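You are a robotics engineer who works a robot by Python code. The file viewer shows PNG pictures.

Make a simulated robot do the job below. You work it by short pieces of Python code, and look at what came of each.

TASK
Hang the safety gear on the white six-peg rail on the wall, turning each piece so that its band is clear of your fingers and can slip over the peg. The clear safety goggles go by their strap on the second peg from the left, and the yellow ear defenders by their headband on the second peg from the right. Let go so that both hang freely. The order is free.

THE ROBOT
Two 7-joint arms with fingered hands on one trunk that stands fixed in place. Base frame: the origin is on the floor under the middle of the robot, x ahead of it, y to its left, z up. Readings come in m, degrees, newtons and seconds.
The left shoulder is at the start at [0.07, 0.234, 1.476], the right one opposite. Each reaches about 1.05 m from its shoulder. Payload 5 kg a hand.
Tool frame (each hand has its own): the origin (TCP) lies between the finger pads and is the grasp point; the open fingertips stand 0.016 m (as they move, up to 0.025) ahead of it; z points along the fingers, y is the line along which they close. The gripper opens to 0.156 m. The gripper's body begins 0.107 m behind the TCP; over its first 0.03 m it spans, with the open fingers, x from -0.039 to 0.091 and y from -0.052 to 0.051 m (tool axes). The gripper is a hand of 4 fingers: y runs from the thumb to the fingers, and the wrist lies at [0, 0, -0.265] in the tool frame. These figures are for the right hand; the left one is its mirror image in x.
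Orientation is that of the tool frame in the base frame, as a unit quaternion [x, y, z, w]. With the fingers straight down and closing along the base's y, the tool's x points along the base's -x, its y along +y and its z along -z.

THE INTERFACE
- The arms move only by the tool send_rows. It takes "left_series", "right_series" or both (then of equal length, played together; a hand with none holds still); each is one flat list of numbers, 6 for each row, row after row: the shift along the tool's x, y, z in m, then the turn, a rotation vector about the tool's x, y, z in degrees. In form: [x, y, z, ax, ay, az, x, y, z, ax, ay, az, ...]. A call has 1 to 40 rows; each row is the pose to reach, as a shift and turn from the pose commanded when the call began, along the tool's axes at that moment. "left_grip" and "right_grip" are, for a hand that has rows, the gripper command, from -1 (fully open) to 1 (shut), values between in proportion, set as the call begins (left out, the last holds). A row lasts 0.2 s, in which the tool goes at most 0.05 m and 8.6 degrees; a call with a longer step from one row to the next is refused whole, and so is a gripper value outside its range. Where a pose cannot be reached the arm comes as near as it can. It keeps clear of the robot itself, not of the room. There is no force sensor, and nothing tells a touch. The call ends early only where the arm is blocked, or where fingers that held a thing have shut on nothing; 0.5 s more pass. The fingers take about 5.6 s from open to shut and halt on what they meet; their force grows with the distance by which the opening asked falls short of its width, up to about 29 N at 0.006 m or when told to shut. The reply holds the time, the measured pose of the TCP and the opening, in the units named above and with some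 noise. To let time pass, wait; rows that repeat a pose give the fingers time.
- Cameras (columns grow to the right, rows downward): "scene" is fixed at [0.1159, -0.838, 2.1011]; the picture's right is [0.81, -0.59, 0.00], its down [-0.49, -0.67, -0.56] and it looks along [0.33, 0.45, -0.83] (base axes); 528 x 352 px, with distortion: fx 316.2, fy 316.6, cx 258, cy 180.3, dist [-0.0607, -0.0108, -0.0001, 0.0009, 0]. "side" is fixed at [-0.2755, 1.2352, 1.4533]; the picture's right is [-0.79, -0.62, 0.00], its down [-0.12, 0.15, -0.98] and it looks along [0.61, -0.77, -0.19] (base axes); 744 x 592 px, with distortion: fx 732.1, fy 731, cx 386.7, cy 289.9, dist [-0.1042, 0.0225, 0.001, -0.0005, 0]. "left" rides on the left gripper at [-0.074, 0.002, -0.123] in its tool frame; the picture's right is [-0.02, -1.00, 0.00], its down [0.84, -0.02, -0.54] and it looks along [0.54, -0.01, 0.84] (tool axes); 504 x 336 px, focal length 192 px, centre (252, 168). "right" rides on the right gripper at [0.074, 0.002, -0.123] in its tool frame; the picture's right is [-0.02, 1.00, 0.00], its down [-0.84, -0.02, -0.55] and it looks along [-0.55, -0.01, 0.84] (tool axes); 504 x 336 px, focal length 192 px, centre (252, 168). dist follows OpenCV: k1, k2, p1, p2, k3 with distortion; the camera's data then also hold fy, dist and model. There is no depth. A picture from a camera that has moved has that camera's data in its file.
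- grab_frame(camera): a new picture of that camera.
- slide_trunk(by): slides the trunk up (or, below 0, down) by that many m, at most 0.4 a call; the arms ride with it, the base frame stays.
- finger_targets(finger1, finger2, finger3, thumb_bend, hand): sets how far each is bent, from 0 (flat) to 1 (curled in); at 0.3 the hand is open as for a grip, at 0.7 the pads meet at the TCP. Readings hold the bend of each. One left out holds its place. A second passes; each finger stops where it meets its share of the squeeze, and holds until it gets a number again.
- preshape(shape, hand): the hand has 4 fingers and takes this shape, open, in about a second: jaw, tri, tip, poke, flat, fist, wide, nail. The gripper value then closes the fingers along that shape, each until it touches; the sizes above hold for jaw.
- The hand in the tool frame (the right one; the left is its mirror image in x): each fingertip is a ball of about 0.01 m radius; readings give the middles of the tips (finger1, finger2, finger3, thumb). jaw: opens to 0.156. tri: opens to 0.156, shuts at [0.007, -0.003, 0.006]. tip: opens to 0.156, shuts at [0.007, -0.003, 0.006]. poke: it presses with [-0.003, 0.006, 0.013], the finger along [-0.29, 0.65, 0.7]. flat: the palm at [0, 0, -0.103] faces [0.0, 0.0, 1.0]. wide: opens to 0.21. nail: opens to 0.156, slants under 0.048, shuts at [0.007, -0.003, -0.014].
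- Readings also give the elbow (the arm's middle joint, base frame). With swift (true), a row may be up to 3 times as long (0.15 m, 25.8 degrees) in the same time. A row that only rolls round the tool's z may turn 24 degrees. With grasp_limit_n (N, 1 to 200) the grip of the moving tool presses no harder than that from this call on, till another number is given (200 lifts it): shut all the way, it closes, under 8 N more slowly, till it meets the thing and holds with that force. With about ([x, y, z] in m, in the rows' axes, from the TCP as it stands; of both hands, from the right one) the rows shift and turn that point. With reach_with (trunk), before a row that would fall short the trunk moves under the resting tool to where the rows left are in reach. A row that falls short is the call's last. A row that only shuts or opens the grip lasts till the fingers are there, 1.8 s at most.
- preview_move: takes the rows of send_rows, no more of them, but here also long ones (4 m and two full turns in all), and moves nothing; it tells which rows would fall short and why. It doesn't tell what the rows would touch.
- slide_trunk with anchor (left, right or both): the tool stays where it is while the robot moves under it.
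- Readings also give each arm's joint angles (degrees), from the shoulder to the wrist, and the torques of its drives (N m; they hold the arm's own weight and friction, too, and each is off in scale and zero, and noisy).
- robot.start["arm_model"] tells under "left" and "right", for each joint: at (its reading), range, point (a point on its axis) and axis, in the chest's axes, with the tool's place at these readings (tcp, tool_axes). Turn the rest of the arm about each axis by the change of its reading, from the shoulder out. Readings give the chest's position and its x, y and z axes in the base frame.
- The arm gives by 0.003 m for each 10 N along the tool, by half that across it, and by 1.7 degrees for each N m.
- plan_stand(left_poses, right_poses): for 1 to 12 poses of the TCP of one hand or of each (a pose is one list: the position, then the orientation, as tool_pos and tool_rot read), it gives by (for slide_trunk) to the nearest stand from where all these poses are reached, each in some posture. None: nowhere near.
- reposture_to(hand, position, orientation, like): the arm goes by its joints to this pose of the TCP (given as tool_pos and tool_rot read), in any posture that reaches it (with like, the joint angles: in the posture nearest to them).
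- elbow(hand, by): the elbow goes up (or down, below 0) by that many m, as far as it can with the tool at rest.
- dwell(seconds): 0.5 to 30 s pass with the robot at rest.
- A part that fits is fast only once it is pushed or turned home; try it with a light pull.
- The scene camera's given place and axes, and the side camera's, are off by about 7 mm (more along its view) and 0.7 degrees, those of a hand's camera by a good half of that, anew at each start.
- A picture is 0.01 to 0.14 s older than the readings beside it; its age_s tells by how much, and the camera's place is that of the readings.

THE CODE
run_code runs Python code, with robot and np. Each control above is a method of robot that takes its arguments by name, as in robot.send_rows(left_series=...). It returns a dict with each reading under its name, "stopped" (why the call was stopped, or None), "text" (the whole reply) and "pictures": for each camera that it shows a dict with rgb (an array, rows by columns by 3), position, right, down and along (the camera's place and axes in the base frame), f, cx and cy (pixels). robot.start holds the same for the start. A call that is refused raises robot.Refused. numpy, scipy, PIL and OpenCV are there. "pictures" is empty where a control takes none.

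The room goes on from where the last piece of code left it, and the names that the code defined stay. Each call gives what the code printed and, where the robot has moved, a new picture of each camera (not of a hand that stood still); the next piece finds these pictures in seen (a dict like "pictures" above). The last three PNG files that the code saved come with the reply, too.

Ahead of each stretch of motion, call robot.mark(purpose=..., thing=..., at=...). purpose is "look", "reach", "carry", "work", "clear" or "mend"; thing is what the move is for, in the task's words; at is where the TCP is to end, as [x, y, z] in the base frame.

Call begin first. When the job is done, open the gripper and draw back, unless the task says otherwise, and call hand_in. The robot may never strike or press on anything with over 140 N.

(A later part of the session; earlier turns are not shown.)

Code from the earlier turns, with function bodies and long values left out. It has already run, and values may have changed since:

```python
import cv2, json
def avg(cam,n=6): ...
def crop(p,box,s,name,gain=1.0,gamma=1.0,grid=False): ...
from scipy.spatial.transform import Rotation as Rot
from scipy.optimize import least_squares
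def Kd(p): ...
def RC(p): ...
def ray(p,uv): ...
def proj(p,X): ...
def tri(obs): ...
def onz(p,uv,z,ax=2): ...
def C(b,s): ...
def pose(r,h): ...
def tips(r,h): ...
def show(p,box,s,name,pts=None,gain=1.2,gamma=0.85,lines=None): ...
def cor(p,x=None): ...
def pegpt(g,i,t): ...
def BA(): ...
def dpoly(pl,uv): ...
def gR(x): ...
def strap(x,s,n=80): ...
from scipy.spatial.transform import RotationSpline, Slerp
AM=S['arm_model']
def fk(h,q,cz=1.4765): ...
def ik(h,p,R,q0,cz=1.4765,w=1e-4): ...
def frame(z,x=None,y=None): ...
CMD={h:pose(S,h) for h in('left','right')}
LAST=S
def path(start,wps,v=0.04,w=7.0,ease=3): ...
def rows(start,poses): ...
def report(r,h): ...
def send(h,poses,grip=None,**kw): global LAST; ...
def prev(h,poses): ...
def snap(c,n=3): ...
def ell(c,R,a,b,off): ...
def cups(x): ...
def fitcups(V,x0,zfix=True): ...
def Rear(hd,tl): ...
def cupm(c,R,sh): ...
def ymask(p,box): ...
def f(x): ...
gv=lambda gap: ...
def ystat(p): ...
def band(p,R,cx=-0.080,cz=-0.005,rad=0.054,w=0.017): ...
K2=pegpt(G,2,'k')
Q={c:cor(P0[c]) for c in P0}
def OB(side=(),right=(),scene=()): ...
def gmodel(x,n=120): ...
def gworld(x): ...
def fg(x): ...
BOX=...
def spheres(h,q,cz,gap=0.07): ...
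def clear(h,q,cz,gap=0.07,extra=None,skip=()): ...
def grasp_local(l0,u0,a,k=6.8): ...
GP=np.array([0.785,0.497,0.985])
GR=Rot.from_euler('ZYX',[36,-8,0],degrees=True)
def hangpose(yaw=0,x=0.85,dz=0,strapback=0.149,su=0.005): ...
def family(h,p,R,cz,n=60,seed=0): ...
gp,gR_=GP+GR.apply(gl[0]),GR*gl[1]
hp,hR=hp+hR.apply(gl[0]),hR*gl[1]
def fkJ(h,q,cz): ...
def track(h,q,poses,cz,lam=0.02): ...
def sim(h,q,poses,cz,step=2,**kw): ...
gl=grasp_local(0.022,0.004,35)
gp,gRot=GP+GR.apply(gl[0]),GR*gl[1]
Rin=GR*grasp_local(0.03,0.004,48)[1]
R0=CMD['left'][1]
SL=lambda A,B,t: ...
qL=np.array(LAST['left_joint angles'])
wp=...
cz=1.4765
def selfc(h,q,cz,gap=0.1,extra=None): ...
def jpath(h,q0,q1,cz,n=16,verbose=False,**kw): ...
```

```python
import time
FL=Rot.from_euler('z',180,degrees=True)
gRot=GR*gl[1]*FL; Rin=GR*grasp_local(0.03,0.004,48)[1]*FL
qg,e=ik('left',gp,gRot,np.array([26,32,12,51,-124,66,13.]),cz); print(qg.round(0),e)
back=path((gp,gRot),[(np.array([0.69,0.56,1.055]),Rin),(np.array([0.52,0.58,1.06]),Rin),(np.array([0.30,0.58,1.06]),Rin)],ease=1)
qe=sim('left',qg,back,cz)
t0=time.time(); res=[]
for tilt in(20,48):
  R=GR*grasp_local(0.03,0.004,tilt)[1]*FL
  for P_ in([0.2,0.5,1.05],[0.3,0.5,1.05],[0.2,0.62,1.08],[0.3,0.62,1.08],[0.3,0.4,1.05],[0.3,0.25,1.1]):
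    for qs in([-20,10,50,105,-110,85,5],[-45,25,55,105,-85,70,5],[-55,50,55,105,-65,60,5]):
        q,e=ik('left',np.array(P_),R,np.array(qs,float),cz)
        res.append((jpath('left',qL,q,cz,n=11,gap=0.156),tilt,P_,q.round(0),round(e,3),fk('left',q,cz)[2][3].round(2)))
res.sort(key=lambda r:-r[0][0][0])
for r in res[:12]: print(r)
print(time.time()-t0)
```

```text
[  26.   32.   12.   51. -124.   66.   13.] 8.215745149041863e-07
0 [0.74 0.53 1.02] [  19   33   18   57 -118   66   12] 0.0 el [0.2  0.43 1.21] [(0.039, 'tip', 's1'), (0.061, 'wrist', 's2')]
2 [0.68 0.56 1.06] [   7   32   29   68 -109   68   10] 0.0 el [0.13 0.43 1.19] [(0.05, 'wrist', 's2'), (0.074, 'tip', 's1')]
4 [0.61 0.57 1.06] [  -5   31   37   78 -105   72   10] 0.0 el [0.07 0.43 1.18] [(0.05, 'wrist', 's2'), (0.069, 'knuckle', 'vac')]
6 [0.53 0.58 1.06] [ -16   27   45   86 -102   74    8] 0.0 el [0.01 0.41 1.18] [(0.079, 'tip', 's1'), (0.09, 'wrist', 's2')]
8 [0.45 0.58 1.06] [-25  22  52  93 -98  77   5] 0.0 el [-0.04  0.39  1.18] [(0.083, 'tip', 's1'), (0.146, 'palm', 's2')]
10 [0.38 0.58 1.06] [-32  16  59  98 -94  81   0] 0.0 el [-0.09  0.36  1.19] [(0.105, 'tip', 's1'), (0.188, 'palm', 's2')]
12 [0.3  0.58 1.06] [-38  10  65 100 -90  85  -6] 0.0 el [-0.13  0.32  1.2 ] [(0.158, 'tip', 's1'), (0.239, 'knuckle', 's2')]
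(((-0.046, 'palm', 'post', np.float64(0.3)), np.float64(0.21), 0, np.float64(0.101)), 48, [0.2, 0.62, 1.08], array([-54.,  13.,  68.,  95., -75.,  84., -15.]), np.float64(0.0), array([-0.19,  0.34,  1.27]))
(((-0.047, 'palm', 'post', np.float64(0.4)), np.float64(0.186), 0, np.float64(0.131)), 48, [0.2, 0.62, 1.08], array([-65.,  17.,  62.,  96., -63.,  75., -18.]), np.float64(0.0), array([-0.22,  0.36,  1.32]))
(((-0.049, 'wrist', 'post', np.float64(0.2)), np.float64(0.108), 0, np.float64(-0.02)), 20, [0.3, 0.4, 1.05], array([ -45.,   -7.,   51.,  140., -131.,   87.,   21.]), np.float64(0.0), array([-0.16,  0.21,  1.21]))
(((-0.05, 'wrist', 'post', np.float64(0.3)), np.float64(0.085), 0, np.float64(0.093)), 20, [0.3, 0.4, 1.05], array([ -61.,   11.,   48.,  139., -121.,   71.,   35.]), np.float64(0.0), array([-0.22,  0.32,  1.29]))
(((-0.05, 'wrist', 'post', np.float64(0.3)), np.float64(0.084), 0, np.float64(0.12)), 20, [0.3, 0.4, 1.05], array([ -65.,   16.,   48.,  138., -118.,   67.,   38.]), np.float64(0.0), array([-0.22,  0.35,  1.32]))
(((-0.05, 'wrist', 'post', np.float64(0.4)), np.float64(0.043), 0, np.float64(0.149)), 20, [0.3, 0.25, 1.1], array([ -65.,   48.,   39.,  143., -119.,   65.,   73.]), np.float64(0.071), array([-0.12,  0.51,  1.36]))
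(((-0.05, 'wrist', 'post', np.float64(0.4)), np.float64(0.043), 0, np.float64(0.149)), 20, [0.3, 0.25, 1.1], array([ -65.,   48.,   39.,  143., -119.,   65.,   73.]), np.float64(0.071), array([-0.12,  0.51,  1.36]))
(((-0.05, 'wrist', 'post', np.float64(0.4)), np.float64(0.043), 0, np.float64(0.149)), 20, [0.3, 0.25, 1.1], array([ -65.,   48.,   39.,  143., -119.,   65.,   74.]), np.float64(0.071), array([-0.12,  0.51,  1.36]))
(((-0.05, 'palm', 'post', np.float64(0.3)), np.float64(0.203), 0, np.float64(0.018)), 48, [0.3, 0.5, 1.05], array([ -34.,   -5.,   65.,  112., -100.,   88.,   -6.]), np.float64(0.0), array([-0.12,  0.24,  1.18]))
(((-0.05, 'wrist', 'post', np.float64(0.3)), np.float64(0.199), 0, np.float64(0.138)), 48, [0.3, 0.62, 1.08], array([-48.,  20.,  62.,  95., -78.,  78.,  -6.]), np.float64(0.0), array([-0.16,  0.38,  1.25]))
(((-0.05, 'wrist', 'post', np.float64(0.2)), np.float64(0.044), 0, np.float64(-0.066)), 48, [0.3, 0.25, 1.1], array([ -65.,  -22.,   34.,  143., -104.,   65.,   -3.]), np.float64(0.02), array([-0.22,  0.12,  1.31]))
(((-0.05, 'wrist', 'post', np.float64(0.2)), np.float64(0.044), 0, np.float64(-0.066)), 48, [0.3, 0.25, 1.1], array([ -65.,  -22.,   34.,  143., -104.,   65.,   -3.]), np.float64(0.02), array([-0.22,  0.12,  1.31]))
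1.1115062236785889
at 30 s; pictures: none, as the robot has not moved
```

```python
Yz=lambda a:Rot.from_euler('z',a,degrees=True)
wA=[(np.array([0.35,0.17,1.42]),Yz(25)*R0),(np.array([0.29,0.33,1.42]),Yz(75)*R0),(np.array([0.22,0.60,1.36]),Yz(135)*R0)]
pA=path(CMD['left'],wA,w=8); print(len(pA))
qA=sim('left',qL,pA,cz,gap=0.156)
_=prev('left',pA)
for P_ in([0.3,0.58,1.06],[0.38,0.58,1.06],[0.45,0.58,1.06]):
    for qs in([-32,16,59,98,-94,81,0],[-45,25,55,105,-85,70,5]):
        q,e=ik('left',np.array(P_),Rin,np.array(qs,float),cz); print(P_,q.round(0),jpath('left',qA,q,cz,gap=0.156))
```

```text
19
0 [0.42 0.13 1.41] [-13 137  34 119 -44  79 -42] 0.0 el [0.16 0.46 1.73] [(0.023, 'fore', 'post'), (0.045, 'fore', 's3')]
2 [0.37 0.15 1.42] [ -4 131  30 127 -43  82 -28] 0.0 el [0.11 0.49 1.72] [(0.043, 'fore', 'post'), (0.062, 'fore', 's3')]
4 [0.34 0.19 1.42] [  8 124  21 132 -45  87 -13] 0.0 el [0.07 0.52 1.69] [(0.043, 'wrist', 'post'), (0.065, 'wrist', 's3')]
6 [0.32 0.23 1.42] [ 23 115   8 135 -51  94   1] 0.0 el [0.04 0.55 1.63] [(0.04, 'wrist', 'post'), (0.063, 'wrist', 's3')]
8 [0.3  0.29 1.42] [ 49 113 -17 136 -55 101  10] 0.0 el [-0.    0.56  1.58] [(0.058, 'tip', 'post'), (0.072, 'tip', 's2')]
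10 [0.28 0.35 1.42] [ 63 127 -34 135 -55 100   9] 0.0 el [-0.09  0.53  1.59] [(0.069, 'tip', 'post'), (0.078, 'tip', 's2')]
12 [0.26 0.42 1.41] [ 68 137 -45 133 -58  99  10] 0.0 el [-0.15  0.49  1.59] [(0.093, 'tip', 's2'), (0.108, 'tip', 'post')]
14 [0.25 0.49 1.39] [ 68 144 -54 128 -62  96  12] 0.0 el [-0.17  0.46  1.59] [(0.107, 'tip', 's2'), (0.176, 'wrist', 's3')]
16 [0.23 0.56 1.37] [ 70 145 -62 121 -68  96  18] 0.0 el [-0.18  0.46  1.58] [(0.129, 'tip', 's2'), (0.2, 'wrist', 's3')]
18 [0.22 0.6  1.36] [ 70 145 -65 116 -70  94  21] 0.0 el [-0.18  0.46  1.58] [(0.143, 'tip', 's2'), (0.212, 'wrist', 's3')]
every row is in reach
left fingertips at the last pose, as now bent (base frame): [[0.142, 0.554, 1.355], [0.173, 0.523, 1.355], [0.297, 0.647, 1.356], [0.266, 0.678, 1.356]]
[0.3, 0.58, 1.06] [-38.  10.  65. 100. -91.  85.  -6.] ((-0.062, 'palm', 's2', np.float64(0.73)), np.float64(0.419), 0, np.float64(0.085))
[0.3, 0.58, 1.06] [-49.  16.  59. 100. -80.  75.  -7.] ((-0.062, 'palm', 's2', np.float64(0.6)), np.float64(0.414), 0, np.float64(0.111))
[0.38, 0.58, 1.06] [-32.  16.  59.  97. -95.  81.   0.] ((-0.062, 'palm', 's2', np.float64(0.73)), np.float64(0.392), 0, np.float64(0.121))
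[0.38, 0.58, 1.06] [-43.  23.  53.  98. -83.  70.  -0.] ((-0.062, 'palm', 's2', np.float64(0.6)), np.float64(0.379), 0, np.float64(0.15))
[0.45, 0.58, 1.06] [-25.  21.  53.  93. -98.  78.   4.] ((-0.062, 'palm', 's2', np.float64(0.73)), np.float64(0.361), 0, np.float64(0.149))
[0.45, 0.58, 1.06] [-36.  30.  47.  93. -86.  67.   5.] ((-0.062, 'palm', 's2', np.float64(0.67)), np.float64(0.341), 0, np.float64(0.184))
at 30 s; pictures: scene, side
```

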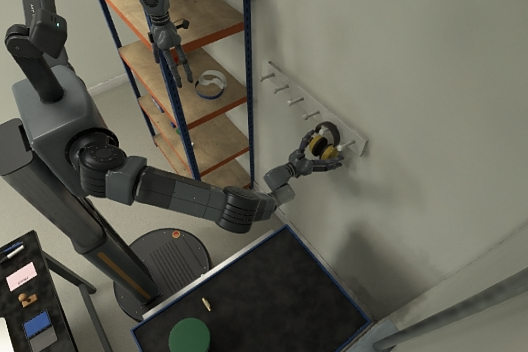

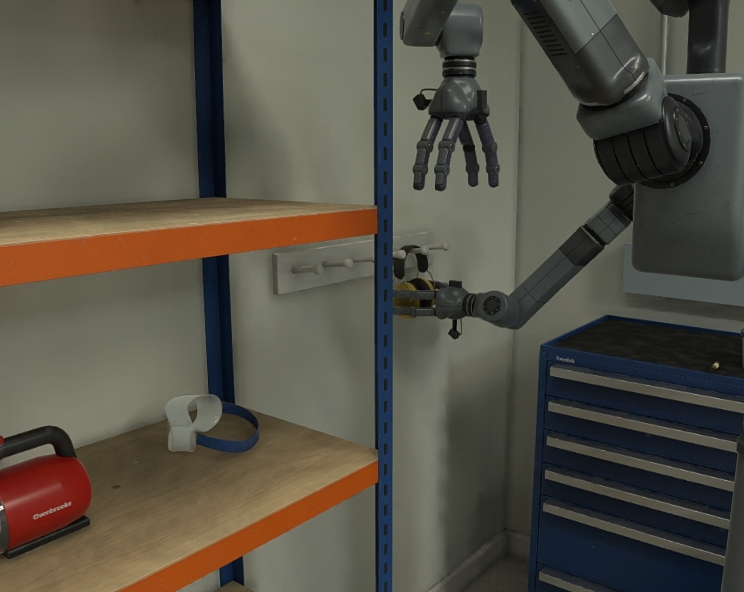

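```python
def selfmotion(h,q,cz,zt,verbose=True,**kw):
    q=np.array(q,float); p,R,J=fk(h,q,cz); rg=np.array(AM[h]['range']); prevn=None; cl=[]; why='done'
    for it in range(300):
        Jm=fkJ(h,q,cz)[2]; n=np.linalg.svd(Jm)[2][-1]; z=fk(h,q,cz)[2][3][2]
        dz=fk(h,q+n,cz)[2][3][2]-z
        if prevn is None:
            if dz>0: n=-n
        elif n@prevn<0: n=-n
        prevn=n; q2=q+2*n
        if (q2<rg[:,0]+1.5).any() or (q2>rg[:,1]-1.5).any(): why='limit'; break
        q=track(h,q2,[(p,R)],cz)[0][0]; cl.append(clear(h,q,cz,**kw)[0])
        if verbose and it%10==0: print('    ',q.round(0),fk(h,q,cz)[2][3].round(2))
        if z<zt: break
    print('   self-motion',why,it,q.round(0),fk(h,q,cz)[2][3].round(2),min(cl) if cl else None)
    return q
for end,yaw,tl in[([0.28,0.36,0.98],110,0),([0.30,0.45,1.02],140,0),([0.30,0.55,1.08],150,0),([0.34,0.55,1.08],150,0.3)]:
    Re=SL(Yz(yaw)*R0,Rin,tl)
    wA=[(np.array([0.36,0.12,1.22]),Yz(30)*R0),(np.array([0.31,0.26,1.03]),Yz(85)*R0),(np.array(end),Re)]
    pA=path(CMD['left'],wA,w=8); print(end,len(pA))
    qA=sim('left',qL,pA,cz,gap=0.12,step=3)
    qB=selfmotion('left',qA,cz,1.2,gap=0.12)
```

```text
[0.28, 0.36, 0.98] 18
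0 [0.43 0.13 1.4 ] [-15 138  34 119 -44  77 -43] 0.0 el [0.17 0.46 1.73] [(0.023, 'fore', 'post'), (0.047, 'fore', 's3')]
3 [0.39 0.12 1.3 ] [-16 140  28 130 -49  64 -25] 0.0 el [0.18 0.45 1.74] [(0.046, 'fore', 'post'), (0.102, 'knuckle', 's2')]
6 [0.35 0.12 1.2 ] [-25 145  24 137 -60  48   4] 0.0 el [0.22 0.43 1.73] [(0.059, 'fore', 'post'), (0.11, 'cam', 's2')]
9 [0.33 0.17 1.11] [-33 145  14 139 -77  38  33] 0.0 el [0.26 0.43 1.7 ] [(0.046, 'fore', 'post'), (0.063, 'fore', 's2')]
12 [0.32 0.24 1.04] [-38 145   1 137 -90  28  57] 0.0 el [0.27 0.44 1.68] [(0.031, 'wrist', 'post'), (0.033, 'wrist', 's2')]
15 [0.29 0.33 0.99] [ -40  138  -14  133 -103   21   77] 0.0 el [0.26 0.47 1.65] [(0.054, 'wrist', 'post'), (0.065, 'fore', 's2')]
17 [0.28 0.36 0.98] [ -38  135  -19  131 -104   19   80] 0.0 el [0.25 0.49 1.65] [(0.078, 'fore', 's2'), (0.078, 'wrist', 'post')]
     [ -38.  134.  -20.  131. -104.   20.   79.] [0.24 0.49 1.65]
     [ -29.  122.  -24.  131. -105.   29.   71.] [0.18 0.54 1.62]
     [ -17.  113.  -33.  131. -108.   37.   66.] [0.13 0.56 1.59]
     [  -3.  108.  -44.  131. -109.   43.   62.] [0.1  0.58 1.56]
     [  11.  105.  -57.  131. -111.   47.   60.] [0.07 0.58 1.54]
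     [  26.  104.  -70.  131. -112.   49.   58.] [0.06 0.58 1.53]
     [  40.  103.  -84.  131. -113.   52.   57.] [0.04 0.58 1.52]
     [  55.  103.  -97.  131. -114.   54.   55.] [0.03 0.58 1.5 ]
     [  69.  105. -111.  131. -115.   57.   53.] [0.01 0.58 1.49]
     [  84.  107. -123.  131. -117.   60.   51.] [-0.01  0.58  1.47]
     [  98.  112. -135.  132. -120.   65.   48.] [-0.04  0.57  1.44]
     [ 111.  120. -144.  132. -123.   71.   42.] [-0.07  0.55  1.4 ]
   self-motion limit 112 [ 112.  121. -145.  132. -124.   72.   42.] [-0.07  0.54  1.39] (0.079, 'wrist', 'post')
[0.3, 0.45, 1.02] 21
0 [0.43 0.13 1.4 ] [-15 138  34 119 -45  77 -43] 0.0 el [0.17 0.46 1.73] [(0.023, 'fore', 'post'), (0.048, 'fore', 's3')]
3 [0.39 0.12 1.3 ] [-16 140  28 131 -49  63 -23] 0.0 el [0.18 0.45 1.74] [(0.047, 'fore', 'post'), (0.104, 'knuckle', 's2')]
6 [0.35 0.13 1.19] [-27 145  24 137 -63  47   8] 0.0 el [0.23 0.43 1.73] [(0.058, 'fore', 'post'), (0.106, 'cam', 's2')]
9 [0.33 0.18 1.09] [-37 145  13 138 -83  36  40] 0.0 el [0.27 0.43 1.69] [(0.045, 'fore', 'post'), (0.055, 'fore', 's2')]
12 [0.31 0.26 1.03] [-39 142  -1 136 -95  28  62] 0.0 el [0.27 0.45 1.67] [(0.031, 'wrist', 'post'), (0.037, 'fore', 's2')]
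15 [0.3  0.34 1.02] [-30 137 -20 133 -90  23  66] 0.0 el [0.22 0.48 1.68] [(0.056, 'knuckle', 'post'), (0.056, 'wrist', 's2')]
18 [0.3  0.42 1.02] [-19 132 -39 128 -77  21  62] 0.0 el [0.17 0.51 1.68] [(0.086, 'wrist', 's2'), (0.099, 'tip', 's1')]
20 [0.3  0.45 1.02] [-15 131 -44 125 -72  21  61] 0.0 el [0.15 0.51 1.68] [(0.096, 'wrist', 's2'), (0.103, 'tip', 's1')]
     [-14. 130. -45. 125. -73.  22.  61.] [0.14 0.52 1.67]
     [ -3. 123. -50. 125. -83.  31.  66.] [0.1  0.54 1.65]
     [ 11. 118. -59. 125. -89.  38.  67.] [0.06 0.56 1.62]
     [ 26. 115. -70. 125. -93.  44.  66.] [0.03 0.57 1.59]
     [ 41. 113. -81. 125. -97.  49.  66.] [0.   0.57 1.56]
     [  56.  113.  -93.  125. -100.   54.   65.] [-0.02  0.57  1.54]
     [  71.  114. -105.  125. -103.   59.   63.] [-0.04  0.57  1.51]
     [  86.  117. -116.  125. -107.   65.   61.] [-0.06  0.56  1.47]
     [ 100.  122. -126.  125. -111.   72.   59.] [-0.09  0.55  1.43]
     [ 113.  129. -133.  126. -117.   80.   55.] [-0.11  0.52  1.38]
     [ 125.  139. -137.  127. -124.   88.   49.] [-0.12  0.48  1.31]
   self-motion limit 107 [ 130.  145. -138.  127. -129.   94.   45.] [-0.13  0.45  1.28] (0.09, 'wrist', 's2')
[0.3, 0.55, 1.08] 23
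0 [0.43 0.13 1.4 ] [-15 138  34 119 -44  77 -43] 0.0 el [0.17 0.46 1.73] [(0.023, 'fore', 'post'), (0.048, 'fore', 's3')]
3 [0.39 0.12 1.3 ] [-16 140  28 131 -49  63 -24] 0.0 el [0.18 0.45 1.74] [(0.047, 'fore', 'post'), (0.103, 'knuckle', 's2')]
6 [0.35 0.12 1.19] [-26 145  24 137 -61  48   6] 0.0 el [0.23 0.43 1.73] [(0.058, 'fore', 'post'), (0.109, 'cam', 's2')]
9 [0.33 0.17 1.09] [-37 145  15 138 -82  37  38] 0.0 el [0.27 0.43 1.69] [(0.045, 'fore', 'post'), (0.061, 'fore', 's2')]
12 [0.31 0.25 1.03] [-40 142   1 136 -95  29  61] 0.0 el [0.27 0.45 1.67] [(0.033, 'wrist', 'post'), (0.036, 'fore', 's2')]
15 [0.3  0.34 1.03] [-27 137 -21 134 -88  24  60] 0.0 el [0.21 0.48 1.68] [(0.054, 'knuckle', 'post'), (0.054, 'wrist', 's2')]
18 [0.3  0.44 1.05] [ -9 133 -46 128 -71  24  47] 0.0 el [0.13 0.51 1.69] [(0.091, 'wrist', 's2'), (0.115, 'tip', 's1')]
21 [0.3  0.54 1.08] [  4 133 -61 120 -56  30  41] 0.0 el [0.07 0.51 1.7 ] [(0.099, 'wrist', 's2'), (0.147, 'tip', 's1')]
22 [0.3  0.55 1.08] [  5 133 -62 119 -54  31  41] 0.0 el [0.06 0.51 1.7 ] [(0.099, 'wrist', 's2'), (0.152, 'tip', 's1')]
     [  6. 133. -63. 119. -56.  32.  41.] [0.06 0.51 1.69]
     [ 18. 128. -67. 118. -67.  39.  48.] [0.02 0.53 1.66]
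     [ 32. 125. -74. 118. -75.  46.  52.] [-0.01  0.54  1.63]
     [ 47. 123. -82. 117. -82.  54.  54.] [-0.05  0.55  1.59]
     [ 62. 122. -91. 117. -88.  61.  55.] [-0.07  0.55  1.55]
     [  77.  123. -101.  117.  -94.   68.   54.] [-0.09  0.55  1.51]
     [  92.  126. -109.  117. -100.   75.   53.] [-0.11  0.54  1.46]
     [ 107.  130. -117.  118. -106.   83.   51.] [-0.12  0.52  1.4 ]
     [ 121.  136. -122.  118. -113.   92.   48.] [-0.12  0.5   1.34]
     [ 133.  143. -125.  119. -122.  101.   43.] [-0.11  0.46  1.28]
   self-motion limit 93 [ 135.  145. -125.  119. -124.  103.   42.] [-0.11  0.46  1.27] (0.099, 'wrist', 's2')
[0.34, 0.55, 1.08] 23
0 [0.43 0.13 1.4 ] [-15 138  34 119 -45  77 -43] 0.0 el [0.17 0.46 1.73] [(0.023, 'fore', 'post'), (0.048, 'fore', 's3')]
3 [0.39 0.12 1.3 ] [-16 140  28 131 -49  63 -24] 0.0 el [0.18 0.45 1.74] [(0.047, 'fore', 'post'), (0.103, 'knuckle', 's2')]
6 [0.35 0.12 1.19] [-26 145  24 137 -61  48   6] 0.0 el [0.23 0.43 1.73] [(0.059, 'fore', 'post'), (0.108, 'cam', 's2')]
9 [0.33 0.17 1.09] [-37 145  15 138 -82  37  39] 0.0 el [0.27 0.43 1.69] [(0.047, 'fore', 'post'), (0.062, 'fore', 's2')]
12 [0.31 0.25 1.03] [-40 142   1 136 -95  29  62] 0.0 el [0.27 0.45 1.67] [(0.034, 'wrist', 'post'), (0.037, 'fore', 's2')]
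15 [0.31 0.34 1.03] [-25 135 -24 134 -87  22  57] 0.0 el [0.2  0.49 1.68] [(0.048, 'knuckle', 'post'), (0.057, 'wrist', 's2')]
18 [0.32 0.44 1.05] [  1 129 -56 127 -66  20  35] 0.0 el [0.09 0.53 1.67] [(0.108, 'tip', 's1'), (0.113, 'wrist', 's2')]
21 [0.34 0.54 1.08] [ 22 128 -76 119 -47  25  23] 0.0 el [0.01 0.53 1.66] [(0.12, 'wrist', 's2'), (0.134, 'tip', 's1')]
22 [0.34 0.55 1.08] [ 24 128 -78 118 -46  26  22] 0.0 el [-0.    0.53  1.66] [(0.121, 'wrist', 's2'), (0.139, 'tip', 's1')]
     [ 25. 128. -78. 118. -47.  26.  23.] [-0.    0.53  1.65]
     [ 36. 126. -83. 117. -58.  32.  31.] [-0.03  0.54  1.62]
     [ 50. 125. -90. 116. -68.  38.  36.] [-0.06  0.54  1.59]
     [ 64. 125. -98. 115. -76.  46.  40.] [-0.09  0.54  1.55]
     [  79.  126. -106.  115.  -84.   53.   42.] [-0.11  0.54  1.5 ]
     [  94.  130. -113.  115.  -91.   61.   42.] [-0.13  0.52  1.45]
     [ 109.  134. -118.  115.  -98.   70.   41.] [-0.14  0.51  1.39]
     [ 122.  141. -122.  115. -106.   80.   39.] [-0.14  0.48  1.33]
   self-motion limit 77 [ 130.  145. -123.  116. -111.   86.   37.] [-0.13  0.46  1.29] (0.121, 'wrist', 's2')
at 30 s; pictures: none, as the robot has not moved
```

```python
cands=[]
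for P_,tilt in[([0.3,0.58,1.06],48),([0.38,0.56,1.06],48),([0.3,0.5,1.03],35),([0.25,0.45,0.98],20)]:
    R=GR*grasp_local(0.03,0.004,tilt)[1]*FL
    for qs in([-32,16,59,98,-94,81,0],[-50,30,50,105,-80,65,5]):
        cands.append((P_,ik('left',np.array(P_),R,np.array(qs,float),cz)[0]))
for end,yaw in[([0.33,0.12,1.2],20),([0.29,0.16,1.08],40),([0.27,0.22,1.02],50),([0.25,0.28,0.98],60)]:
    wA=[(np.array([0.35,0.11,1.24]),Yz(15)*R0),(np.array(end),Yz(yaw)*R0)]
    pA=path(CMD['left'],wA,w=8); print(end,len(pA))
    qA=sim('left',qL,pA,cz,gap=0.12,step=4)
    qB=selfmotion('left',qA,cz,1.2,verbose=False,gap=0.12)
    for P_,q in cands: print('      ',P_,q.round(0),[np.round(x,3) if not isinstance(x,tuple) else x for x in jpath('left',qA,q,cz,gap=0.12)])
```

```text
[0.33, 0.12, 1.2] 8
0 [0.43 0.13 1.4 ] [-15 138  35 119 -44  77 -44] 0.0 el [0.17 0.46 1.73] [(0.024, 'fore', 'post'), (0.048, 'fore', 's3')]
4 [0.36 0.11 1.27] [-18 142  28 135 -51  58 -23] 0.0 el [0.19 0.44 1.74] [(0.064, 'fore', 'post'), (0.124, 'fore', 's3')]
7 [0.33 0.12 1.2 ] [-23 145  24 140 -60  48  -8] 0.0 el [0.21 0.43 1.74] [(0.076, 'fore', 'post'), (0.128, 'fore', 's3')]
   self-motion limit 38 [-64. 119.  62. 139. -85.  78.   4.] [0.25 0.53 1.55] (0.052, 'fore', 'post')
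       [0.3, 0.58, 1.06] [-38.  10.  65. 100. -91.  85.  -6.] [(-0.062, 'palm', 'post', np.float64(0.47)), np.float64(0.314), np.int64(0), np.float64(0.085)]
       [0.3, 0.58, 1.06] [-55.  19.  56. 100. -74.  70.  -8.] [(-0.062, 'palm', 's2', np.float64(0.6)), np.float64(0.259), np.int64(0), np.float64(0.129)]
       [0.38, 0.56, 1.06] [-33.  14.  58. 101. -95.  80.   1.] [(-0.062, 'palm', 's2', np.float64(0.73)), np.float64(0.302), np.int64(0), np.float64(0.108)]
       [0.38, 0.56, 1.06] [-50.  25.  50. 101. -78.  64.   0.] [(-0.062, 'palm', 's2', np.float64(0.67)), np.float64(0.251), np.int64(0), np.float64(0.153)]
       [0.3, 0.5, 1.03] [ -45.    3.   58.  117. -105.   78.    5.] [(-0.062, 'palm', 'post', np.float64(0.53)), np.float64(0.25), np.int64(0), np.float64(0.037)]
       [0.3, 0.5, 1.03] [-63.  16.  51. 117. -90.  59.   8.] [(-0.057, 'palm', 'post', np.float64(0.6)), np.float64(0.192), np.int64(0), np.float64(0.123)]
       [0.25, 0.45, 0.98] [ -53.   -4.   51.  128. -123.   73.   12.] [(-0.034, 'palm', 'post', np.float64(0.6)), np.float64(0.207), np.int64(0), np.float64(0.004)]
       [0.25, 0.45, 0.98] [ -65.    8.   47.  127. -115.   62.   20.] [(-0.025, 'cam', 'post', np.float64(0.53)), np.float64(0.166), np.int64(0), np.float64(0.084)]
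[0.29, 0.16, 1.08] 12
0 [0.43 0.13 1.4 ] [-15 138  35 119 -44  77 -44] 0.0 el [0.17 0.46 1.73] [(0.024, 'fore', 'post'), (0.048, 'fore', 's3')]
4 [0.37 0.11 1.28] [-18 141  29 134 -51  60 -25] 0.0 el [0.18 0.44 1.74] [(0.063, 'fore', 'post'), (0.121, 'knuckle', 's2')]
8 [0.31 0.13 1.14] [-33 145  24 141 -74  43  10] 0.0 el [0.25 0.43 1.71] [(0.07, 'fore', 'post'), (0.115, 'fore', 's2')]
11 [0.29 0.16 1.08] [-42 145  19 142 -91  39  32] 0.0 el [0.29 0.43 1.67] [(0.06, 'fore', 'post'), (0.087, 'fore', 's2')]
   self-motion limit 26 [ -64.  117.   40.  142. -104.   65.   27.] [0.24 0.54 1.53] (0.061, 'fore', 'post')
       [0.3, 0.58, 1.06] [-38.  10.  65. 100. -91.  85.  -6.] [(-0.062, 'palm', 's2', np.float64(0.47)), np.float64(0.319), np.int64(0), np.float64(0.085)]
       [0.3, 0.58, 1.06] [-55.  19.  56. 100. -74.  70.  -8.] [(-0.062, 'palm', 'post', np.float64(0.53)), np.float64(0.257), np.int64(0), np.float64(0.117)]
       [0.38, 0.56, 1.06] [-33.  14.  58. 101. -95.  80.   1.] [(-0.062, 'palm', 's2', np.float64(0.47)), np.float64(0.298), np.int64(0), np.float64(0.108)]
       [0.38, 0.56, 1.06] [-50.  25.  50. 101. -78.  64.   0.] [(-0.062, 'palm', 'post', np.float64(0.53)), np.float64(0.246), np.int64(0), np.float64(0.117)]
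       [0.3, 0.5, 1.03] [ -45.    3.   58.  117. -105.   78.    5.] [(-0.062, 'palm', 'post', np.float64(0.53)), np.float64(0.262), np.int64(0), np.float64(0.037)]
       [0.3, 0.5, 1.03] [-63.  16.  51. 117. -90.  59.   8.] [(-0.037, 'palm', 'post', np.float64(0.6)), np.float64(0.199), np.int64(0), np.float64(0.108)]
       [0.25, 0.45, 0.98] [ -53.   -4.   51.  128. -123.   73.   12.] [(-0.025, 'palm', 'post', np.float64(0.53)), np.float64(0.222), np.int64(0), np.float64(0.004)]
       [0.25, 0.45, 0.98] [ -65.    8.   47.  127. -115.   62.   20.] [(-0.015, 'knuckle', 'post', np.float64(0.67)), np.float64(0.172), np.int64(0), np.float64(0.084)]
[0.27, 0.22, 1.02] 14
0 [0.43 0.13 1.4 ] [-15 138  35 119 -44  77 -44] 0.0 el [0.17 0.46 1.73] [(0.024, 'fore', 'post'), (0.048, 'fore', 's3')]
4 [0.37 0.11 1.28] [-18 141  29 134 -51  59 -24] 0.0 el [0.19 0.44 1.74] [(0.064, 'fore', 'post'), (0.122, 'knuckle', 's2')]
8 [0.31 0.14 1.14] [-32 145  22 142 -75  42  10] 0.0 el [0.25 0.43 1.71] [(0.07, 'fore', 'post'), (0.111, 'fore', 's2')]
12 [0.27 0.21 1.03] [ -46  140   10  141 -106   36   44] 0.0 el [0.29 0.45 1.64] [(0.07, 'fore', 'post'), (0.071, 'fore', 's2')]
13 [0.27 0.22 1.02] [ -47  139    9  141 -109   35   46] 0.0 el [0.29 0.46 1.64] [(0.071, 'fore', 'post'), (0.072, 'fore', 's2')]
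   self-motion limit 31 [ -64.  100.   27.  141. -118.   64.   26.] [0.15 0.58 1.48] (0.072, 'fore', 'post')
       [0.3, 0.58, 1.06] [-38.  10.  65. 100. -91.  85.  -6.] [(-0.059, 'palm', 'post', np.float64(0.4)), np.float64(0.291), np.int64(0), np.float64(0.085)]
       [0.3, 0.58, 1.06] [-55.  19.  56. 100. -74.  70.  -8.] [(-0.059, 'palm', 'post', np.float64(0.47)), np.float64(0.232), np.int64(0), np.float64(0.106)]
       [0.38, 0.56, 1.06] [-33.  14.  58. 101. -95.  80.   1.] [(-0.061, 'palm', 'post', np.float64(0.47)), np.float64(0.264), np.int64(0), np.float64(0.108)]
       [0.38, 0.56, 1.06] [-50.  25.  50. 101. -78.  64.   0.] [(-0.062, 'palm', 'post', np.float64(0.53)), np.float64(0.22), np.int64(0), np.float64(0.106)]
       [0.3, 0.5, 1.03] [ -45.    3.   58.  117. -105.   78.    5.] [(-0.049, 'palm', 'post', np.float64(0.53)), np.float64(0.244), np.int64(0), np.float64(0.037)]
       [0.3, 0.5, 1.03] [-63.  16.  51. 117. -90.  59.   8.] [(-0.013, 'palm', 'post', np.float64(0.6)), np.float64(0.183), np.int64(0), np.float64(0.096)]
       [0.25, 0.45, 0.98] [ -53.   -4.   51.  128. -123.   73.   12.] [(-0.007, 'palm', 'post', np.float64(0.53)), np.float64(0.206), np.int64(0), np.float64(0.004)]
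       [0.25, 0.45, 0.98] [ -65.    8.   47.  127. -115.   62.   20.] [(-0.015, 'knuckle', 'post', np.float64(0.6)), np.float64(0.156), np.int64(0), np.float64(0.084)]
[0.25, 0.28, 0.98] 16
0 [0.43 0.13 1.4 ] [-15 138  35 119 -44  77 -44] 0.0 el [0.17 0.46 1.73] [(0.024, 'fore', 'post'), (0.048, 'fore', 's3')]
4 [0.37 0.11 1.28] [-18 141  29 134 -51  59 -24] 0.0 el [0.19 0.44 1.74] [(0.063, 'fore', 'post'), (0.122, 'knuckle', 's2')]
8 [0.31 0.14 1.14] [-35 140  25 142 -78  47  12] 0.001 el [0.25 0.45 1.69] [(0.068, 'fore', 'post'), (0.109, 'fore', 's2')]
12 [0.27 0.22 1.03] [ -44  143    6  142 -107   32   46] 0.0 el [0.29 0.44 1.66] [(0.074, 'fore', 'post'), (0.075, 'fore', 's2')]
15 [0.25 0.28 0.98] [ -48  134   -3  138 -121   31   56] 0.0 el [0.27 0.49 1.62] [(0.086, 'wrist', 'post'), (0.09, 'fore', 's2')]
   self-motion limit 119 [ 102.  102. -145.  139. -127.   65.   16.] [0.02 0.58 1.44] (0.086, 'wrist', 'post')
       [0.3, 0.58, 1.06] [-38.  10.  65. 100. -91.  85.  -6.] [(-0.062, 'palm', 'post', np.float64(0.4)), np.float64(0.274), np.int64(0), np.float64(0.085)]
       [0.3, 0.58, 1.06] [-55.  19.  56. 100. -74.  70.  -8.] [(-0.037, 'palm', 'post', np.float64(0.47)), np.float64(0.22), np.int64(0), np.float64(0.114)]
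       [0.38, 0.56, 1.06] [-33.  14.  58. 101. -95.  80.   1.] [(-0.062, 'palm', 'post', np.float64(0.4)), np.float64(0.245), np.int64(0), np.float64(0.108)]
       [0.38, 0.56, 1.06] [-50.  25.  50. 101. -78.  64.   0.] [(-0.051, 'palm', 'post', np.float64(0.53)), np.float64(0.209), np.int64(0), np.float64(0.115)]
       [0.3, 0.5, 1.03] [ -45.    3.   58.  117. -105.   78.    5.] [(-0.036, 'palm', 'post', np.float64(0.53)), np.float64(0.237), np.int64(0), np.float64(0.037)]
       [0.3, 0.5, 1.03] [-63.  16.  51. 117. -90.  59.   8.] [(-0.015, 'knuckle', 'post', np.float64(0.53)), np.float64(0.183), np.float64(0.001), np.float64(0.106)]
       [0.25, 0.45, 0.98] [ -53.   -4.   51.  128. -123.   73.   12.] [(-0.015, 'knuckle', 'post', np.float64(0.53)), np.float64(0.202), np.int64(0), np.float64(0.004)]
       [0.25, 0.45, 0.98] [ -65.    8.   47.  127. -115.   62.   20.] [(-0.011, 'tip', 'post', np.float64(0.6)), np.float64(0.155), np.float64(0.001), np.float64(0.084)]
at 30 s; pictures: none, as the robot has not moved
```

```python
from scipy.optimize import minimize
rgL=np.array(AM['left']['range'])
def tcpq(q): return fkJ('left',q,cz)[:2]
KEY=np.array([[0,0,0.016],[0,.08,0],[0,-.08,0],[-.10,0,-.13],[0,0,-.265]])
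def cost(q1,qA,tgt):
    a=tcpq(qA)[0]; b,Rb=tcpq(q1); res=[]
    for t in np.linspace(0,1,7)[1:]:
        p,R=tcpq(qA+(q1-qA)*t); X=p+KEY@R.T
        res.append(30*max(0,X[:,0].max()-0.37))
        s=np.clip((p-a)@(b-a)/((b-a)@(b-a)+1e-9),0,1); res.append(20*max(0,np.linalg.norm(a+s*(b-a)-p)-0.10)); res.append(30*max(0,min(a[2],b[2])-p[2]-0.02))
    res+=list(3*(b-tgt))+list(0.35*Rot.from_matrix(Rb@Rin.as_matrix().T).as_rotvec())+[0.05*max(0,q1[1]-45)]
    return res
SOL=[]
for end,yaw in[([0.29,0.16,1.08],40),([0.27,0.22,1.02],50),([0.25,0.28,0.98],60),([0.23,0.36,0.97],80),([0.21,0.44,1.0],100)]:
    wA=[(np.array([0.35,0.11,1.24]),Yz(15)*R0)]+([(np.array([0.27,0.22,1.02]),Yz(50)*R0)] if end[1]>0.3 else [])+[(np.array(end),Yz(yaw)*R0)]
    pA=path(CMD['left'],wA,w=8); qA=track('left',qL,pA,cz)[-1][0]
    r=least_squares(cost,[-55,35,45,115,-100,65,10],bounds=(rgL[:,0]+6,rgL[:,1]-6),args=(qA,np.array([0.3,0.55,1.04])),x_scale=10); q1=r.x
    p1,R1,J1=fk('left',q1,cz); print(end,qA.round(0),'->',q1.round(0),p1.round(2),R1.apply([0,0,1]).round(2),J1[3].round(2),jpath('left',qA,q1,cz,gap=0.12))
    SOL.append((wA,qA,q1))
    sim('left',q1,path((p1,R1),[(np.array([0.42,0.58,1.06]),Rin),(np.array([0.69,0.56,1.055]),Rin),(gp,gRot)]),cz,step=4)
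```

```text
[0.29, 0.16, 1.08] [-42. 145.  19. 142. -91.  39.  32.] -> [ -60.   47.  -27.  103.   48.   96. -154.] [0.22 0.38 1.03] [0.91 0.08 0.4 ] [-0.13  0.48  1.33] ((0.018, 'wrist', 'post', np.float64(0.27)), np.float64(0.103), 0, np.float64(0.08))
0 [0.22 0.39 1.03] [ -62   49  -26  105   50   94 -153] 0.0 el [-0.13  0.49  1.34] [(0.196, 'tip', 'post'), (0.2, 'tip', 's1')]
4 [0.25 0.46 1.04] [ -64   95  -40  121   85  101 -148] 0.0 el [0.09 0.59 1.46] [(0.194, 'tip', 's1'), (0.2, 'tip', 'post')]
8 [0.31 0.54 1.05] [ -60  129  -50  125  100   91 -118] 0.0 el [0.26 0.52 1.56] [(0.15, 'tip', 's1'), (0.185, 'elbow', 'post')]
12 [0.45 0.58 1.06] [-59 145 -46 113  99  74 -89] 0.0 el [0.32 0.45 1.6 ] [(0.084, 'tip', 's1'), (0.096, 'elbow', 'post')]
16 [0.61 0.57 1.06] [-60 145 -31  98  99  59 -77] 0.0 el [0.32 0.45 1.59] [(0.036, 'fore', 's2'), (0.073, 'knuckle', 'vac')]
20 [0.74 0.53 1.02] [-63 133  -4  84  71  26 -60] 0.024 el [0.3  0.49 1.55] [(-0.034, 'fore', 's2'), (0.055, 'tip', 's1')]
22 [0.76 0.51 0.99] [-63 140  -5  85  75  22 -60] 0.051 el [0.32 0.46 1.57] [(-0.048, 'fore', 's2'), (0.051, 'tip', 's1')]
[0.27, 0.22, 1.02] [ -47.  139.    9.  141. -109.   35.   46.] -> [-60.  46.  -9.  80.  25.  94. -89.] [0.23 0.48 1.01] [ 0.87 -0.38  0.32] [-0.13  0.48  1.33] ((0.016, 'wrist', 'post', np.float64(0.27)), np.float64(0.063), 0, np.float64(0.109))
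0 [0.23 0.48 1.01] [-63  48  -7  82  25  92 -90] 0.0 el [-0.13  0.49  1.34] [(0.191, 'tip', 's1'), (0.24, 'tip', 'post')]
4 [0.27 0.53 1.03] [-63  21  34  92 -26  66 -49] 0.0 el [-0.2   0.38  1.31] [(0.16, 'tip', 's1'), (0.229, 'tip', 'post')]
8 [0.37 0.57 1.06] [-64  35  46  99 -56  51 -12] 0.0 el [-0.17  0.45  1.33] [(0.105, 'tip', 's1'), (0.199, 'tip', 'post')]
12 [0.53 0.58 1.06] [-50  57  32  89 -55  42   1] 0.0 el [-0.05  0.54  1.34] [(0.078, 'tip', 's1'), (0.093, 'wrist', 's2')]
16 [0.68 0.56 1.06] [ -2  67 -13  69 -53  39   5] 0.0 el [0.1  0.55 1.33] [(0.05, 'wrist', 's2'), (0.074, 'tip', 's1')]
20 [0.76 0.51 0.99] [ 34  54 -39  49 -79  48  17] 0.0 el [0.22 0.51 1.31] [(0.014, 'tip', 's1'), (0.062, 'fore', 's2')]
[0.25, 0.28, 0.98] [ -48.  134.   -3.  138. -121.   31.   56.] -> [-60.  45.   9.  73.   3.  96. -53.] [0.24 0.52 1.04] [ 0.74 -0.64  0.21] [-0.12  0.49  1.33] ((0.036, 'wrist', 'post', np.float64(0.2)), np.float64(0.058), np.float64(0.024), np.float64(0.123))
0 [0.24 0.52 1.04] [-62  46  11  74   2  93 -53] 0.0 el [-0.13  0.49  1.34] [(0.176, 'tip', 's1'), (0.262, 'tip', 'post')]
4 [0.29 0.55 1.05] [-64  32  37  87 -30  71 -33] 0.0 el [-0.18  0.43  1.33] [(0.149, 'tip', 's1'), (0.237, 'tip', 'post')]
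8 [0.4  0.58 1.06] [-64  41  45  98 -56  49  -7] 0.0 el [-0.15  0.48  1.35] [(0.095, 'tip', 's1'), (0.174, 'palm', 's2')]
12 [0.56 0.57 1.06] [-45  62  25  85 -53  39   1] 0.0 el [-0.02  0.55  1.35] [(0.071, 'wrist', 's2'), (0.077, 'tip', 's1')]
16 [0.72 0.55 1.04] [ 12  64 -24  63 -59  41   9] 0.0 el [0.13 0.54 1.32] [(0.054, 'wrist', 's2'), (0.063, 'tip', 's1')]
19 [0.76 0.51 0.99] [ 35  54 -40  49 -79  47  17] 0.0 el [0.22 0.51 1.31] [(0.014, 'tip', 's1'), (0.061, 'fore', 's2')]
[0.23, 0.36, 0.97] [ -38.  131.  -23.  135. -123.   22.   64.] -> [-59.  44.  32.  88. -38.  94.   9.] [0.29 0.44 1.1 ] [ 0.31 -0.94 -0.15] [-0.12  0.49  1.33] ((0.043, 'knuckle', 'post', np.float64(0.6)), np.float64(0.101), np.float64(0.029), np.float64(0.163))
0 [0.29 0.44 1.1 ] [-60  44  33  89 -39  93   9] 0.0 el [-0.13  0.49  1.33] [(0.157, 'tip', 'post'), (0.166, 'knuckle', 's1')]
4 [0.31 0.5  1.08] [-64  38  45  93 -49  80   2] 0.0 el [-0.15  0.47  1.34] [(0.151, 'tip', 's1'), (0.196, 'tip', 'post')]
8 [0.37 0.57 1.07] [-61  35  48  98 -61  59  -4] 0.0 el [-0.16  0.46  1.33] [(0.11, 'tip', 's1'), (0.188, 'palm', 's2')]
12 [0.52 0.58 1.06] [-44  52  32  88 -64  46   4] 0.0 el [-0.05  0.52  1.31] [(0.077, 'tip', 's1'), (0.096, 'wrist', 's2')]
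16 [0.68 0.56 1.06] [ -3  61  -5  69 -64  43   9] 0.0 el [0.09 0.54 1.3 ] [(0.05, 'wrist', 's2'), (0.074, 'tip', 's1')]
20 [0.76 0.51 0.99] [ 31  51 -30  49 -86  50  18] 0.0 el [0.21 0.5  1.29] [(0.014, 'tip', 's1'), (0.062, 'wrist', 'vac')]
[0.21, 0.44, 1.0] [ -33.  143.  -41.  132. -107.    2.   65.] -> [ -26.   51.   17.  136. -120.  109.  115.] [0.33 0.29 1.1 ] [-0.09 -0.03 -1.  ] [0.   0.51 1.27] ((0.013, 'wrist', 'post', np.float64(0.87)), np.float64(0.109), np.float64(0.034), np.float64(0.133))
0 [0.33 0.3  1.1 ] [ -31   50   22  137 -121  107  111] 0.0 el [-0.01  0.51  1.27] [(0.027, 'wrist', 's2'), (0.033, 'wrist', 'post')]
4 [0.34 0.41 1.09] [ -55   28   50  135 -117   81   67] 0.0 el [-0.16  0.42  1.29] [(0.094, 'tip', 'post'), (0.131, 'palm', 's2')]
8 [0.37 0.53 1.07] [-49  21  54 112 -94  68  19] 0.0 el [-0.16  0.39  1.25] [(0.119, 'tip', 's1'), (0.156, 'tip', 'post')]
12 [0.5  0.58 1.06] [-30  32  43  90 -89  66   7] 0.0 el [-0.05  0.44  1.22] [(0.077, 'tip', 's1'), (0.119, 'wrist', 's2')]
16 [0.65 0.57 1.06] [ -5  41  23  73 -94  61  12] 0.0 el [0.08 0.47 1.22] [(0.049, 'wrist', 's2'), (0.075, 'tip', 's1')]
20 [0.76 0.52 1.  ] [  23   40    0   52 -109   60   16] 0.0 el [0.21 0.46 1.24] [(0.022, 'tip', 's1'), (0.059, 'wrist', 'vac')]
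21 [0.76 0.51 0.99] [  26   39   -2   50 -111   61   16] 0.0 el [0.22 0.46 1.25] [(0.014, 'tip', 's1'), (0.063, 'wrist', 'vac')]
at 30 s; pictures: none, as the robot has not moved
```

```python
for cz in(1.22,):
  for zp in (-0.06,-0.12):
    st=(CMD['left'][0]+[0,0,cz-1.4765],R0)
    wA=[(np.array([0.345,0.165,cz+zp]),Yz(20)*R0),(np.array([0.29,0.33,cz+zp]),Yz(70)*R0),(np.array([0.31,0.52,1.08]),SL(Yz(125)*R0,Rin,0.45)),(np.array([0.46,0.58,1.06]),Rin),(np.array([0.69,0.56,1.055]),Rin)]
    pA=path(st,wA,w=8); print(cz,zp,len(pA))
    qA=sim('left',qL,pA,cz,gap=0.10)
    qB=selfmotion('left',qA,cz,1.05,gap=0.08)
    qC=sim('left',qB,path(pA[-1],[(gp,gRot)]),cz,step=4)
```

```text
1.22 -0.06 30
0 [0.42 0.13 1.15] [-13 137  34 120 -44  79 -42] 0.0 el [0.16 0.46 1.47] [(0.024, 'fore', 'post'), (0.05, 'fore', 's2')]
2 [0.36 0.15 1.16] [ -2 130  29 129 -44  82 -28] 0.0 el [0.11 0.49 1.45] [(0.051, 'fore', 'post'), (0.068, 'fore', 's2')]
4 [0.33 0.19 1.16] [ 11 121  19 134 -47  89 -13] 0.0 el [0.06 0.53 1.41] [(0.047, 'wrist', 'post'), (0.062, 'wrist', 's2')]
6 [0.3  0.25 1.16] [ 31 108   2 137 -55 100   2] 0.0 el [0.04 0.57 1.33] [(0.05, 'wrist', 'post'), (0.064, 'wrist', 's2')]
8 [0.29 0.3  1.16] [ 59 115 -27 137 -56 103   5] 0.0 el [-0.03  0.56  1.31] [(0.069, 'knuckle', 'post'), (0.086, 'wrist', 's2')]
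10 [0.29 0.36 1.16] [ 64 126 -37 134 -57 100   7] 0.0 el [-0.09  0.53  1.33] [(0.074, 'knuckle', 'post'), (0.101, 'wrist', 's2')]
12 [0.29 0.4  1.14] [ 67 133 -47 132 -58  95  11] 0.0 el [-0.13  0.51  1.33] [(0.086, 'knuckle', 'post'), (0.114, 'palm', 's2')]
14 [0.3  0.44 1.12] [ 69 139 -56 130 -59  89  16] 0.0 el [-0.16  0.48  1.33] [(0.128, 'palm', 's2'), (0.129, 'knuckle', 'post')]
16 [0.3  0.49 1.1 ] [ 71 143 -65 127 -58  81  20] 0.0 el [-0.18  0.47  1.32] [(0.147, 'palm', 's2'), (0.17, 'tip', 's1')]
18 [0.32 0.53 1.08] [ 76 145 -76 122 -56  73  20] 0.0 el [-0.19  0.46  1.29] [(0.152, 'tip', 's1'), (0.168, 'palm', 's2')]
20 [0.38 0.56 1.07] [ 83 140 -87 115 -50  63  17] 0.0 el [-0.17  0.49  1.25] [(0.112, 'tip', 's1'), (0.162, 'palm', 's2')]
22 [0.45 0.58 1.06] [ 88 130 -95 108 -45  54  15] 0.0 el [-0.13  0.52  1.22] [(0.084, 'tip', 's1'), (0.147, 'palm', 's2')]
24 [0.53 0.58 1.06] [ 87 118 -94 101 -46  50  19] 0.0 el [-0.07  0.56  1.22] [(0.074, 'tip', 's1'), (0.093, 'wrist', 's2')]
26 [0.61 0.57 1.06] [ 86 105 -93  92 -47  48  22] 0.0 el [0.01 0.58 1.22] [(0.054, 'wrist', 's2'), (0.062, 'knuckle', 'vac')]
28 [0.68 0.56 1.06] [ 86  95 -92  84 -49  47  25] 0.0 el [0.07 0.59 1.22] [(0.052, 'wrist', 's2'), (0.072, 'tip', 's1')]
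29 [0.69 0.56 1.06] [ 86  93 -92  82 -49  47  26] 0.0 el [0.08 0.59 1.22] [(0.052, 'wrist', 's2'), (0.072, 'tip', 's1')]
     [ 87.  93. -93.  82. -49.  47.  26.] [0.08 0.59 1.22]
     [ 102.   93. -107.   82.  -50.   47.   26.] [0.08 0.59 1.21]
     [ 116.   94. -120.   82.  -52.   48.   27.] [0.08 0.59 1.21]
     [ 131.   94. -134.   82.  -54.   49.   28.] [0.08 0.59 1.2 ]
   self-motion limit 40 [ 144.   95. -145.   81.  -56.   50.   29.] [0.08 0.59 1.19] (0.052, 'wrist', 's2')
0 [0.7  0.55 1.05] [ 141   92 -145   81  -54   49   28] 0.0 el [0.09 0.59 1.21] [(0.054, 'wrist', 's2'), (0.067, 'tip', 's1')]
4 [0.76 0.51 0.99] [ 125   69 -145   70  -41   45   26] 0.0 el [0.2  0.56 1.28] [(0.014, 'tip', 's1'), (0.058, 'wrist', 'vac')]
1.22 -0.12 31
0 [0.42 0.13 1.15] [-14 137  34 120 -44  78 -43] 0.0 el [0.16 0.46 1.47] [(0.023, 'fore', 'post'), (0.045, 'fore', 's2')]
2 [0.37 0.15 1.11] [ -7 131  28 131 -48  76 -29] 0.0 el [0.13 0.49 1.46] [(0.045, 'fore', 'post'), (0.048, 'fore', 's2')]
4 [0.33 0.18 1.1 ] [  6 123  16 138 -52  80 -14] 0.0 el [0.08 0.52 1.42] [(0.049, 'wrist', 'post'), (0.049, 'wrist', 's2')]
6 [0.31 0.23 1.1 ] [ 29 113  -5 142 -58  89  -2] 0.0 el [0.03 0.56 1.35] [(0.048, 'wrist', 'post'), (0.048, 'wrist', 's2')]
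8 [0.29 0.29 1.1 ] [ 63 112 -39 142 -63  98   5] 0.001 el [-0.02  0.57  1.29] [(0.067, 'wrist', 's2'), (0.068, 'wrist', 'post')]
10 [0.29 0.34 1.1 ] [ 67 125 -46 140 -63  95   6] 0.0 el [-0.09  0.54  1.31] [(0.069, 'knuckle', 'post'), (0.088, 'wrist', 's2')]
12 [0.29 0.39 1.1 ] [ 68 132 -52 137 -63  92  10] 0.0 el [-0.12  0.51  1.32] [(0.078, 'knuckle', 'post'), (0.106, 'wrist', 's2')]
14 [0.29 0.43 1.09] [ 70 138 -58 133 -62  87  14] 0.0 el [-0.15  0.49  1.32] [(0.113, 'knuckle', 'post'), (0.13, 'wrist', 's2')]
16 [0.3  0.47 1.09] [ 71 142 -65 129 -61  82  19] 0.0 el [-0.17  0.47  1.32] [(0.148, 'wrist', 's2'), (0.158, 'tip', 'post')]
18 [0.31 0.51 1.08] [ 75 145 -73 124 -58  76  21] 0.0 el [-0.19  0.46  1.3 ] [(0.158, 'tip', 's1'), (0.163, 'palm', 's2')]
20 [0.35 0.55 1.07] [ 81 142 -83 118 -53  67  19] 0.0 el [-0.18  0.48  1.27] [(0.13, 'tip', 's1'), (0.165, 'palm', 's2')]
22 [0.42 0.57 1.06] [ 88 135 -93 111 -47  58  16] 0.0 el [-0.15  0.51  1.23] [(0.096, 'tip', 's1'), (0.154, 'palm', 's2')]
24 [0.5  0.58 1.06] [ 89 123 -95 104 -46  52  18] 0.0 el [-0.1   0.55  1.22] [(0.075, 'tip', 's1'), (0.118, 'knuckle', 'vac')]
26 [0.57 0.58 1.06] [ 87 111 -94  96 -47  49  21] 0.0 el [-0.03  0.57  1.22] [(0.067, 'wrist', 's2'), (0.07, 'knuckle', 'vac')]
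28 [0.65 0.57 1.06] [ 87  99 -93  87 -48  47  24] 0.0 el [0.05 0.59 1.22] [(0.051, 'wrist', 's2'), (0.068, 'knuckle', 'vac')]
30 [0.69 0.56 1.06] [ 87  93 -92  82 -49  47  26] 0.0 el [0.08 0.59 1.22] [(0.052, 'wrist', 's2'), (0.072, 'tip', 's1')]
     [ 88.  93. -94.  82. -49.  47.  26.] [0.08 0.59 1.22]
     [ 103.   93. -107.   82.  -50.   47.   26.] [0.08 0.59 1.21]
     [ 117.   94. -121.   82.  -52.   48.   27.] [0.08 0.59 1.21]
     [ 132.   94. -134.   82.  -54.   49.   28.] [0.08 0.59 1.2 ]
   self-motion limit 39 [ 144.   95. -145.   81.  -56.   50.   28.] [0.08 0.59 1.19] (0.052, 'wrist', 's2')
0 [0.7  0.55 1.05] [ 141   92 -145   81  -54   49   28] 0.0 el [0.09 0.59 1.21] [(0.054, 'wrist', 's2'), (0.067, 'tip', 's1')]
4 [0.76 0.51 0.99] [ 124   69 -145   70  -41   45   26] 0.0 el [0.2  0.56 1.28] [(0.014, 'tip', 's1'), (0.058, 'wrist', 'vac')]
at 30 s; pictures: none, as the robot has not moved
```

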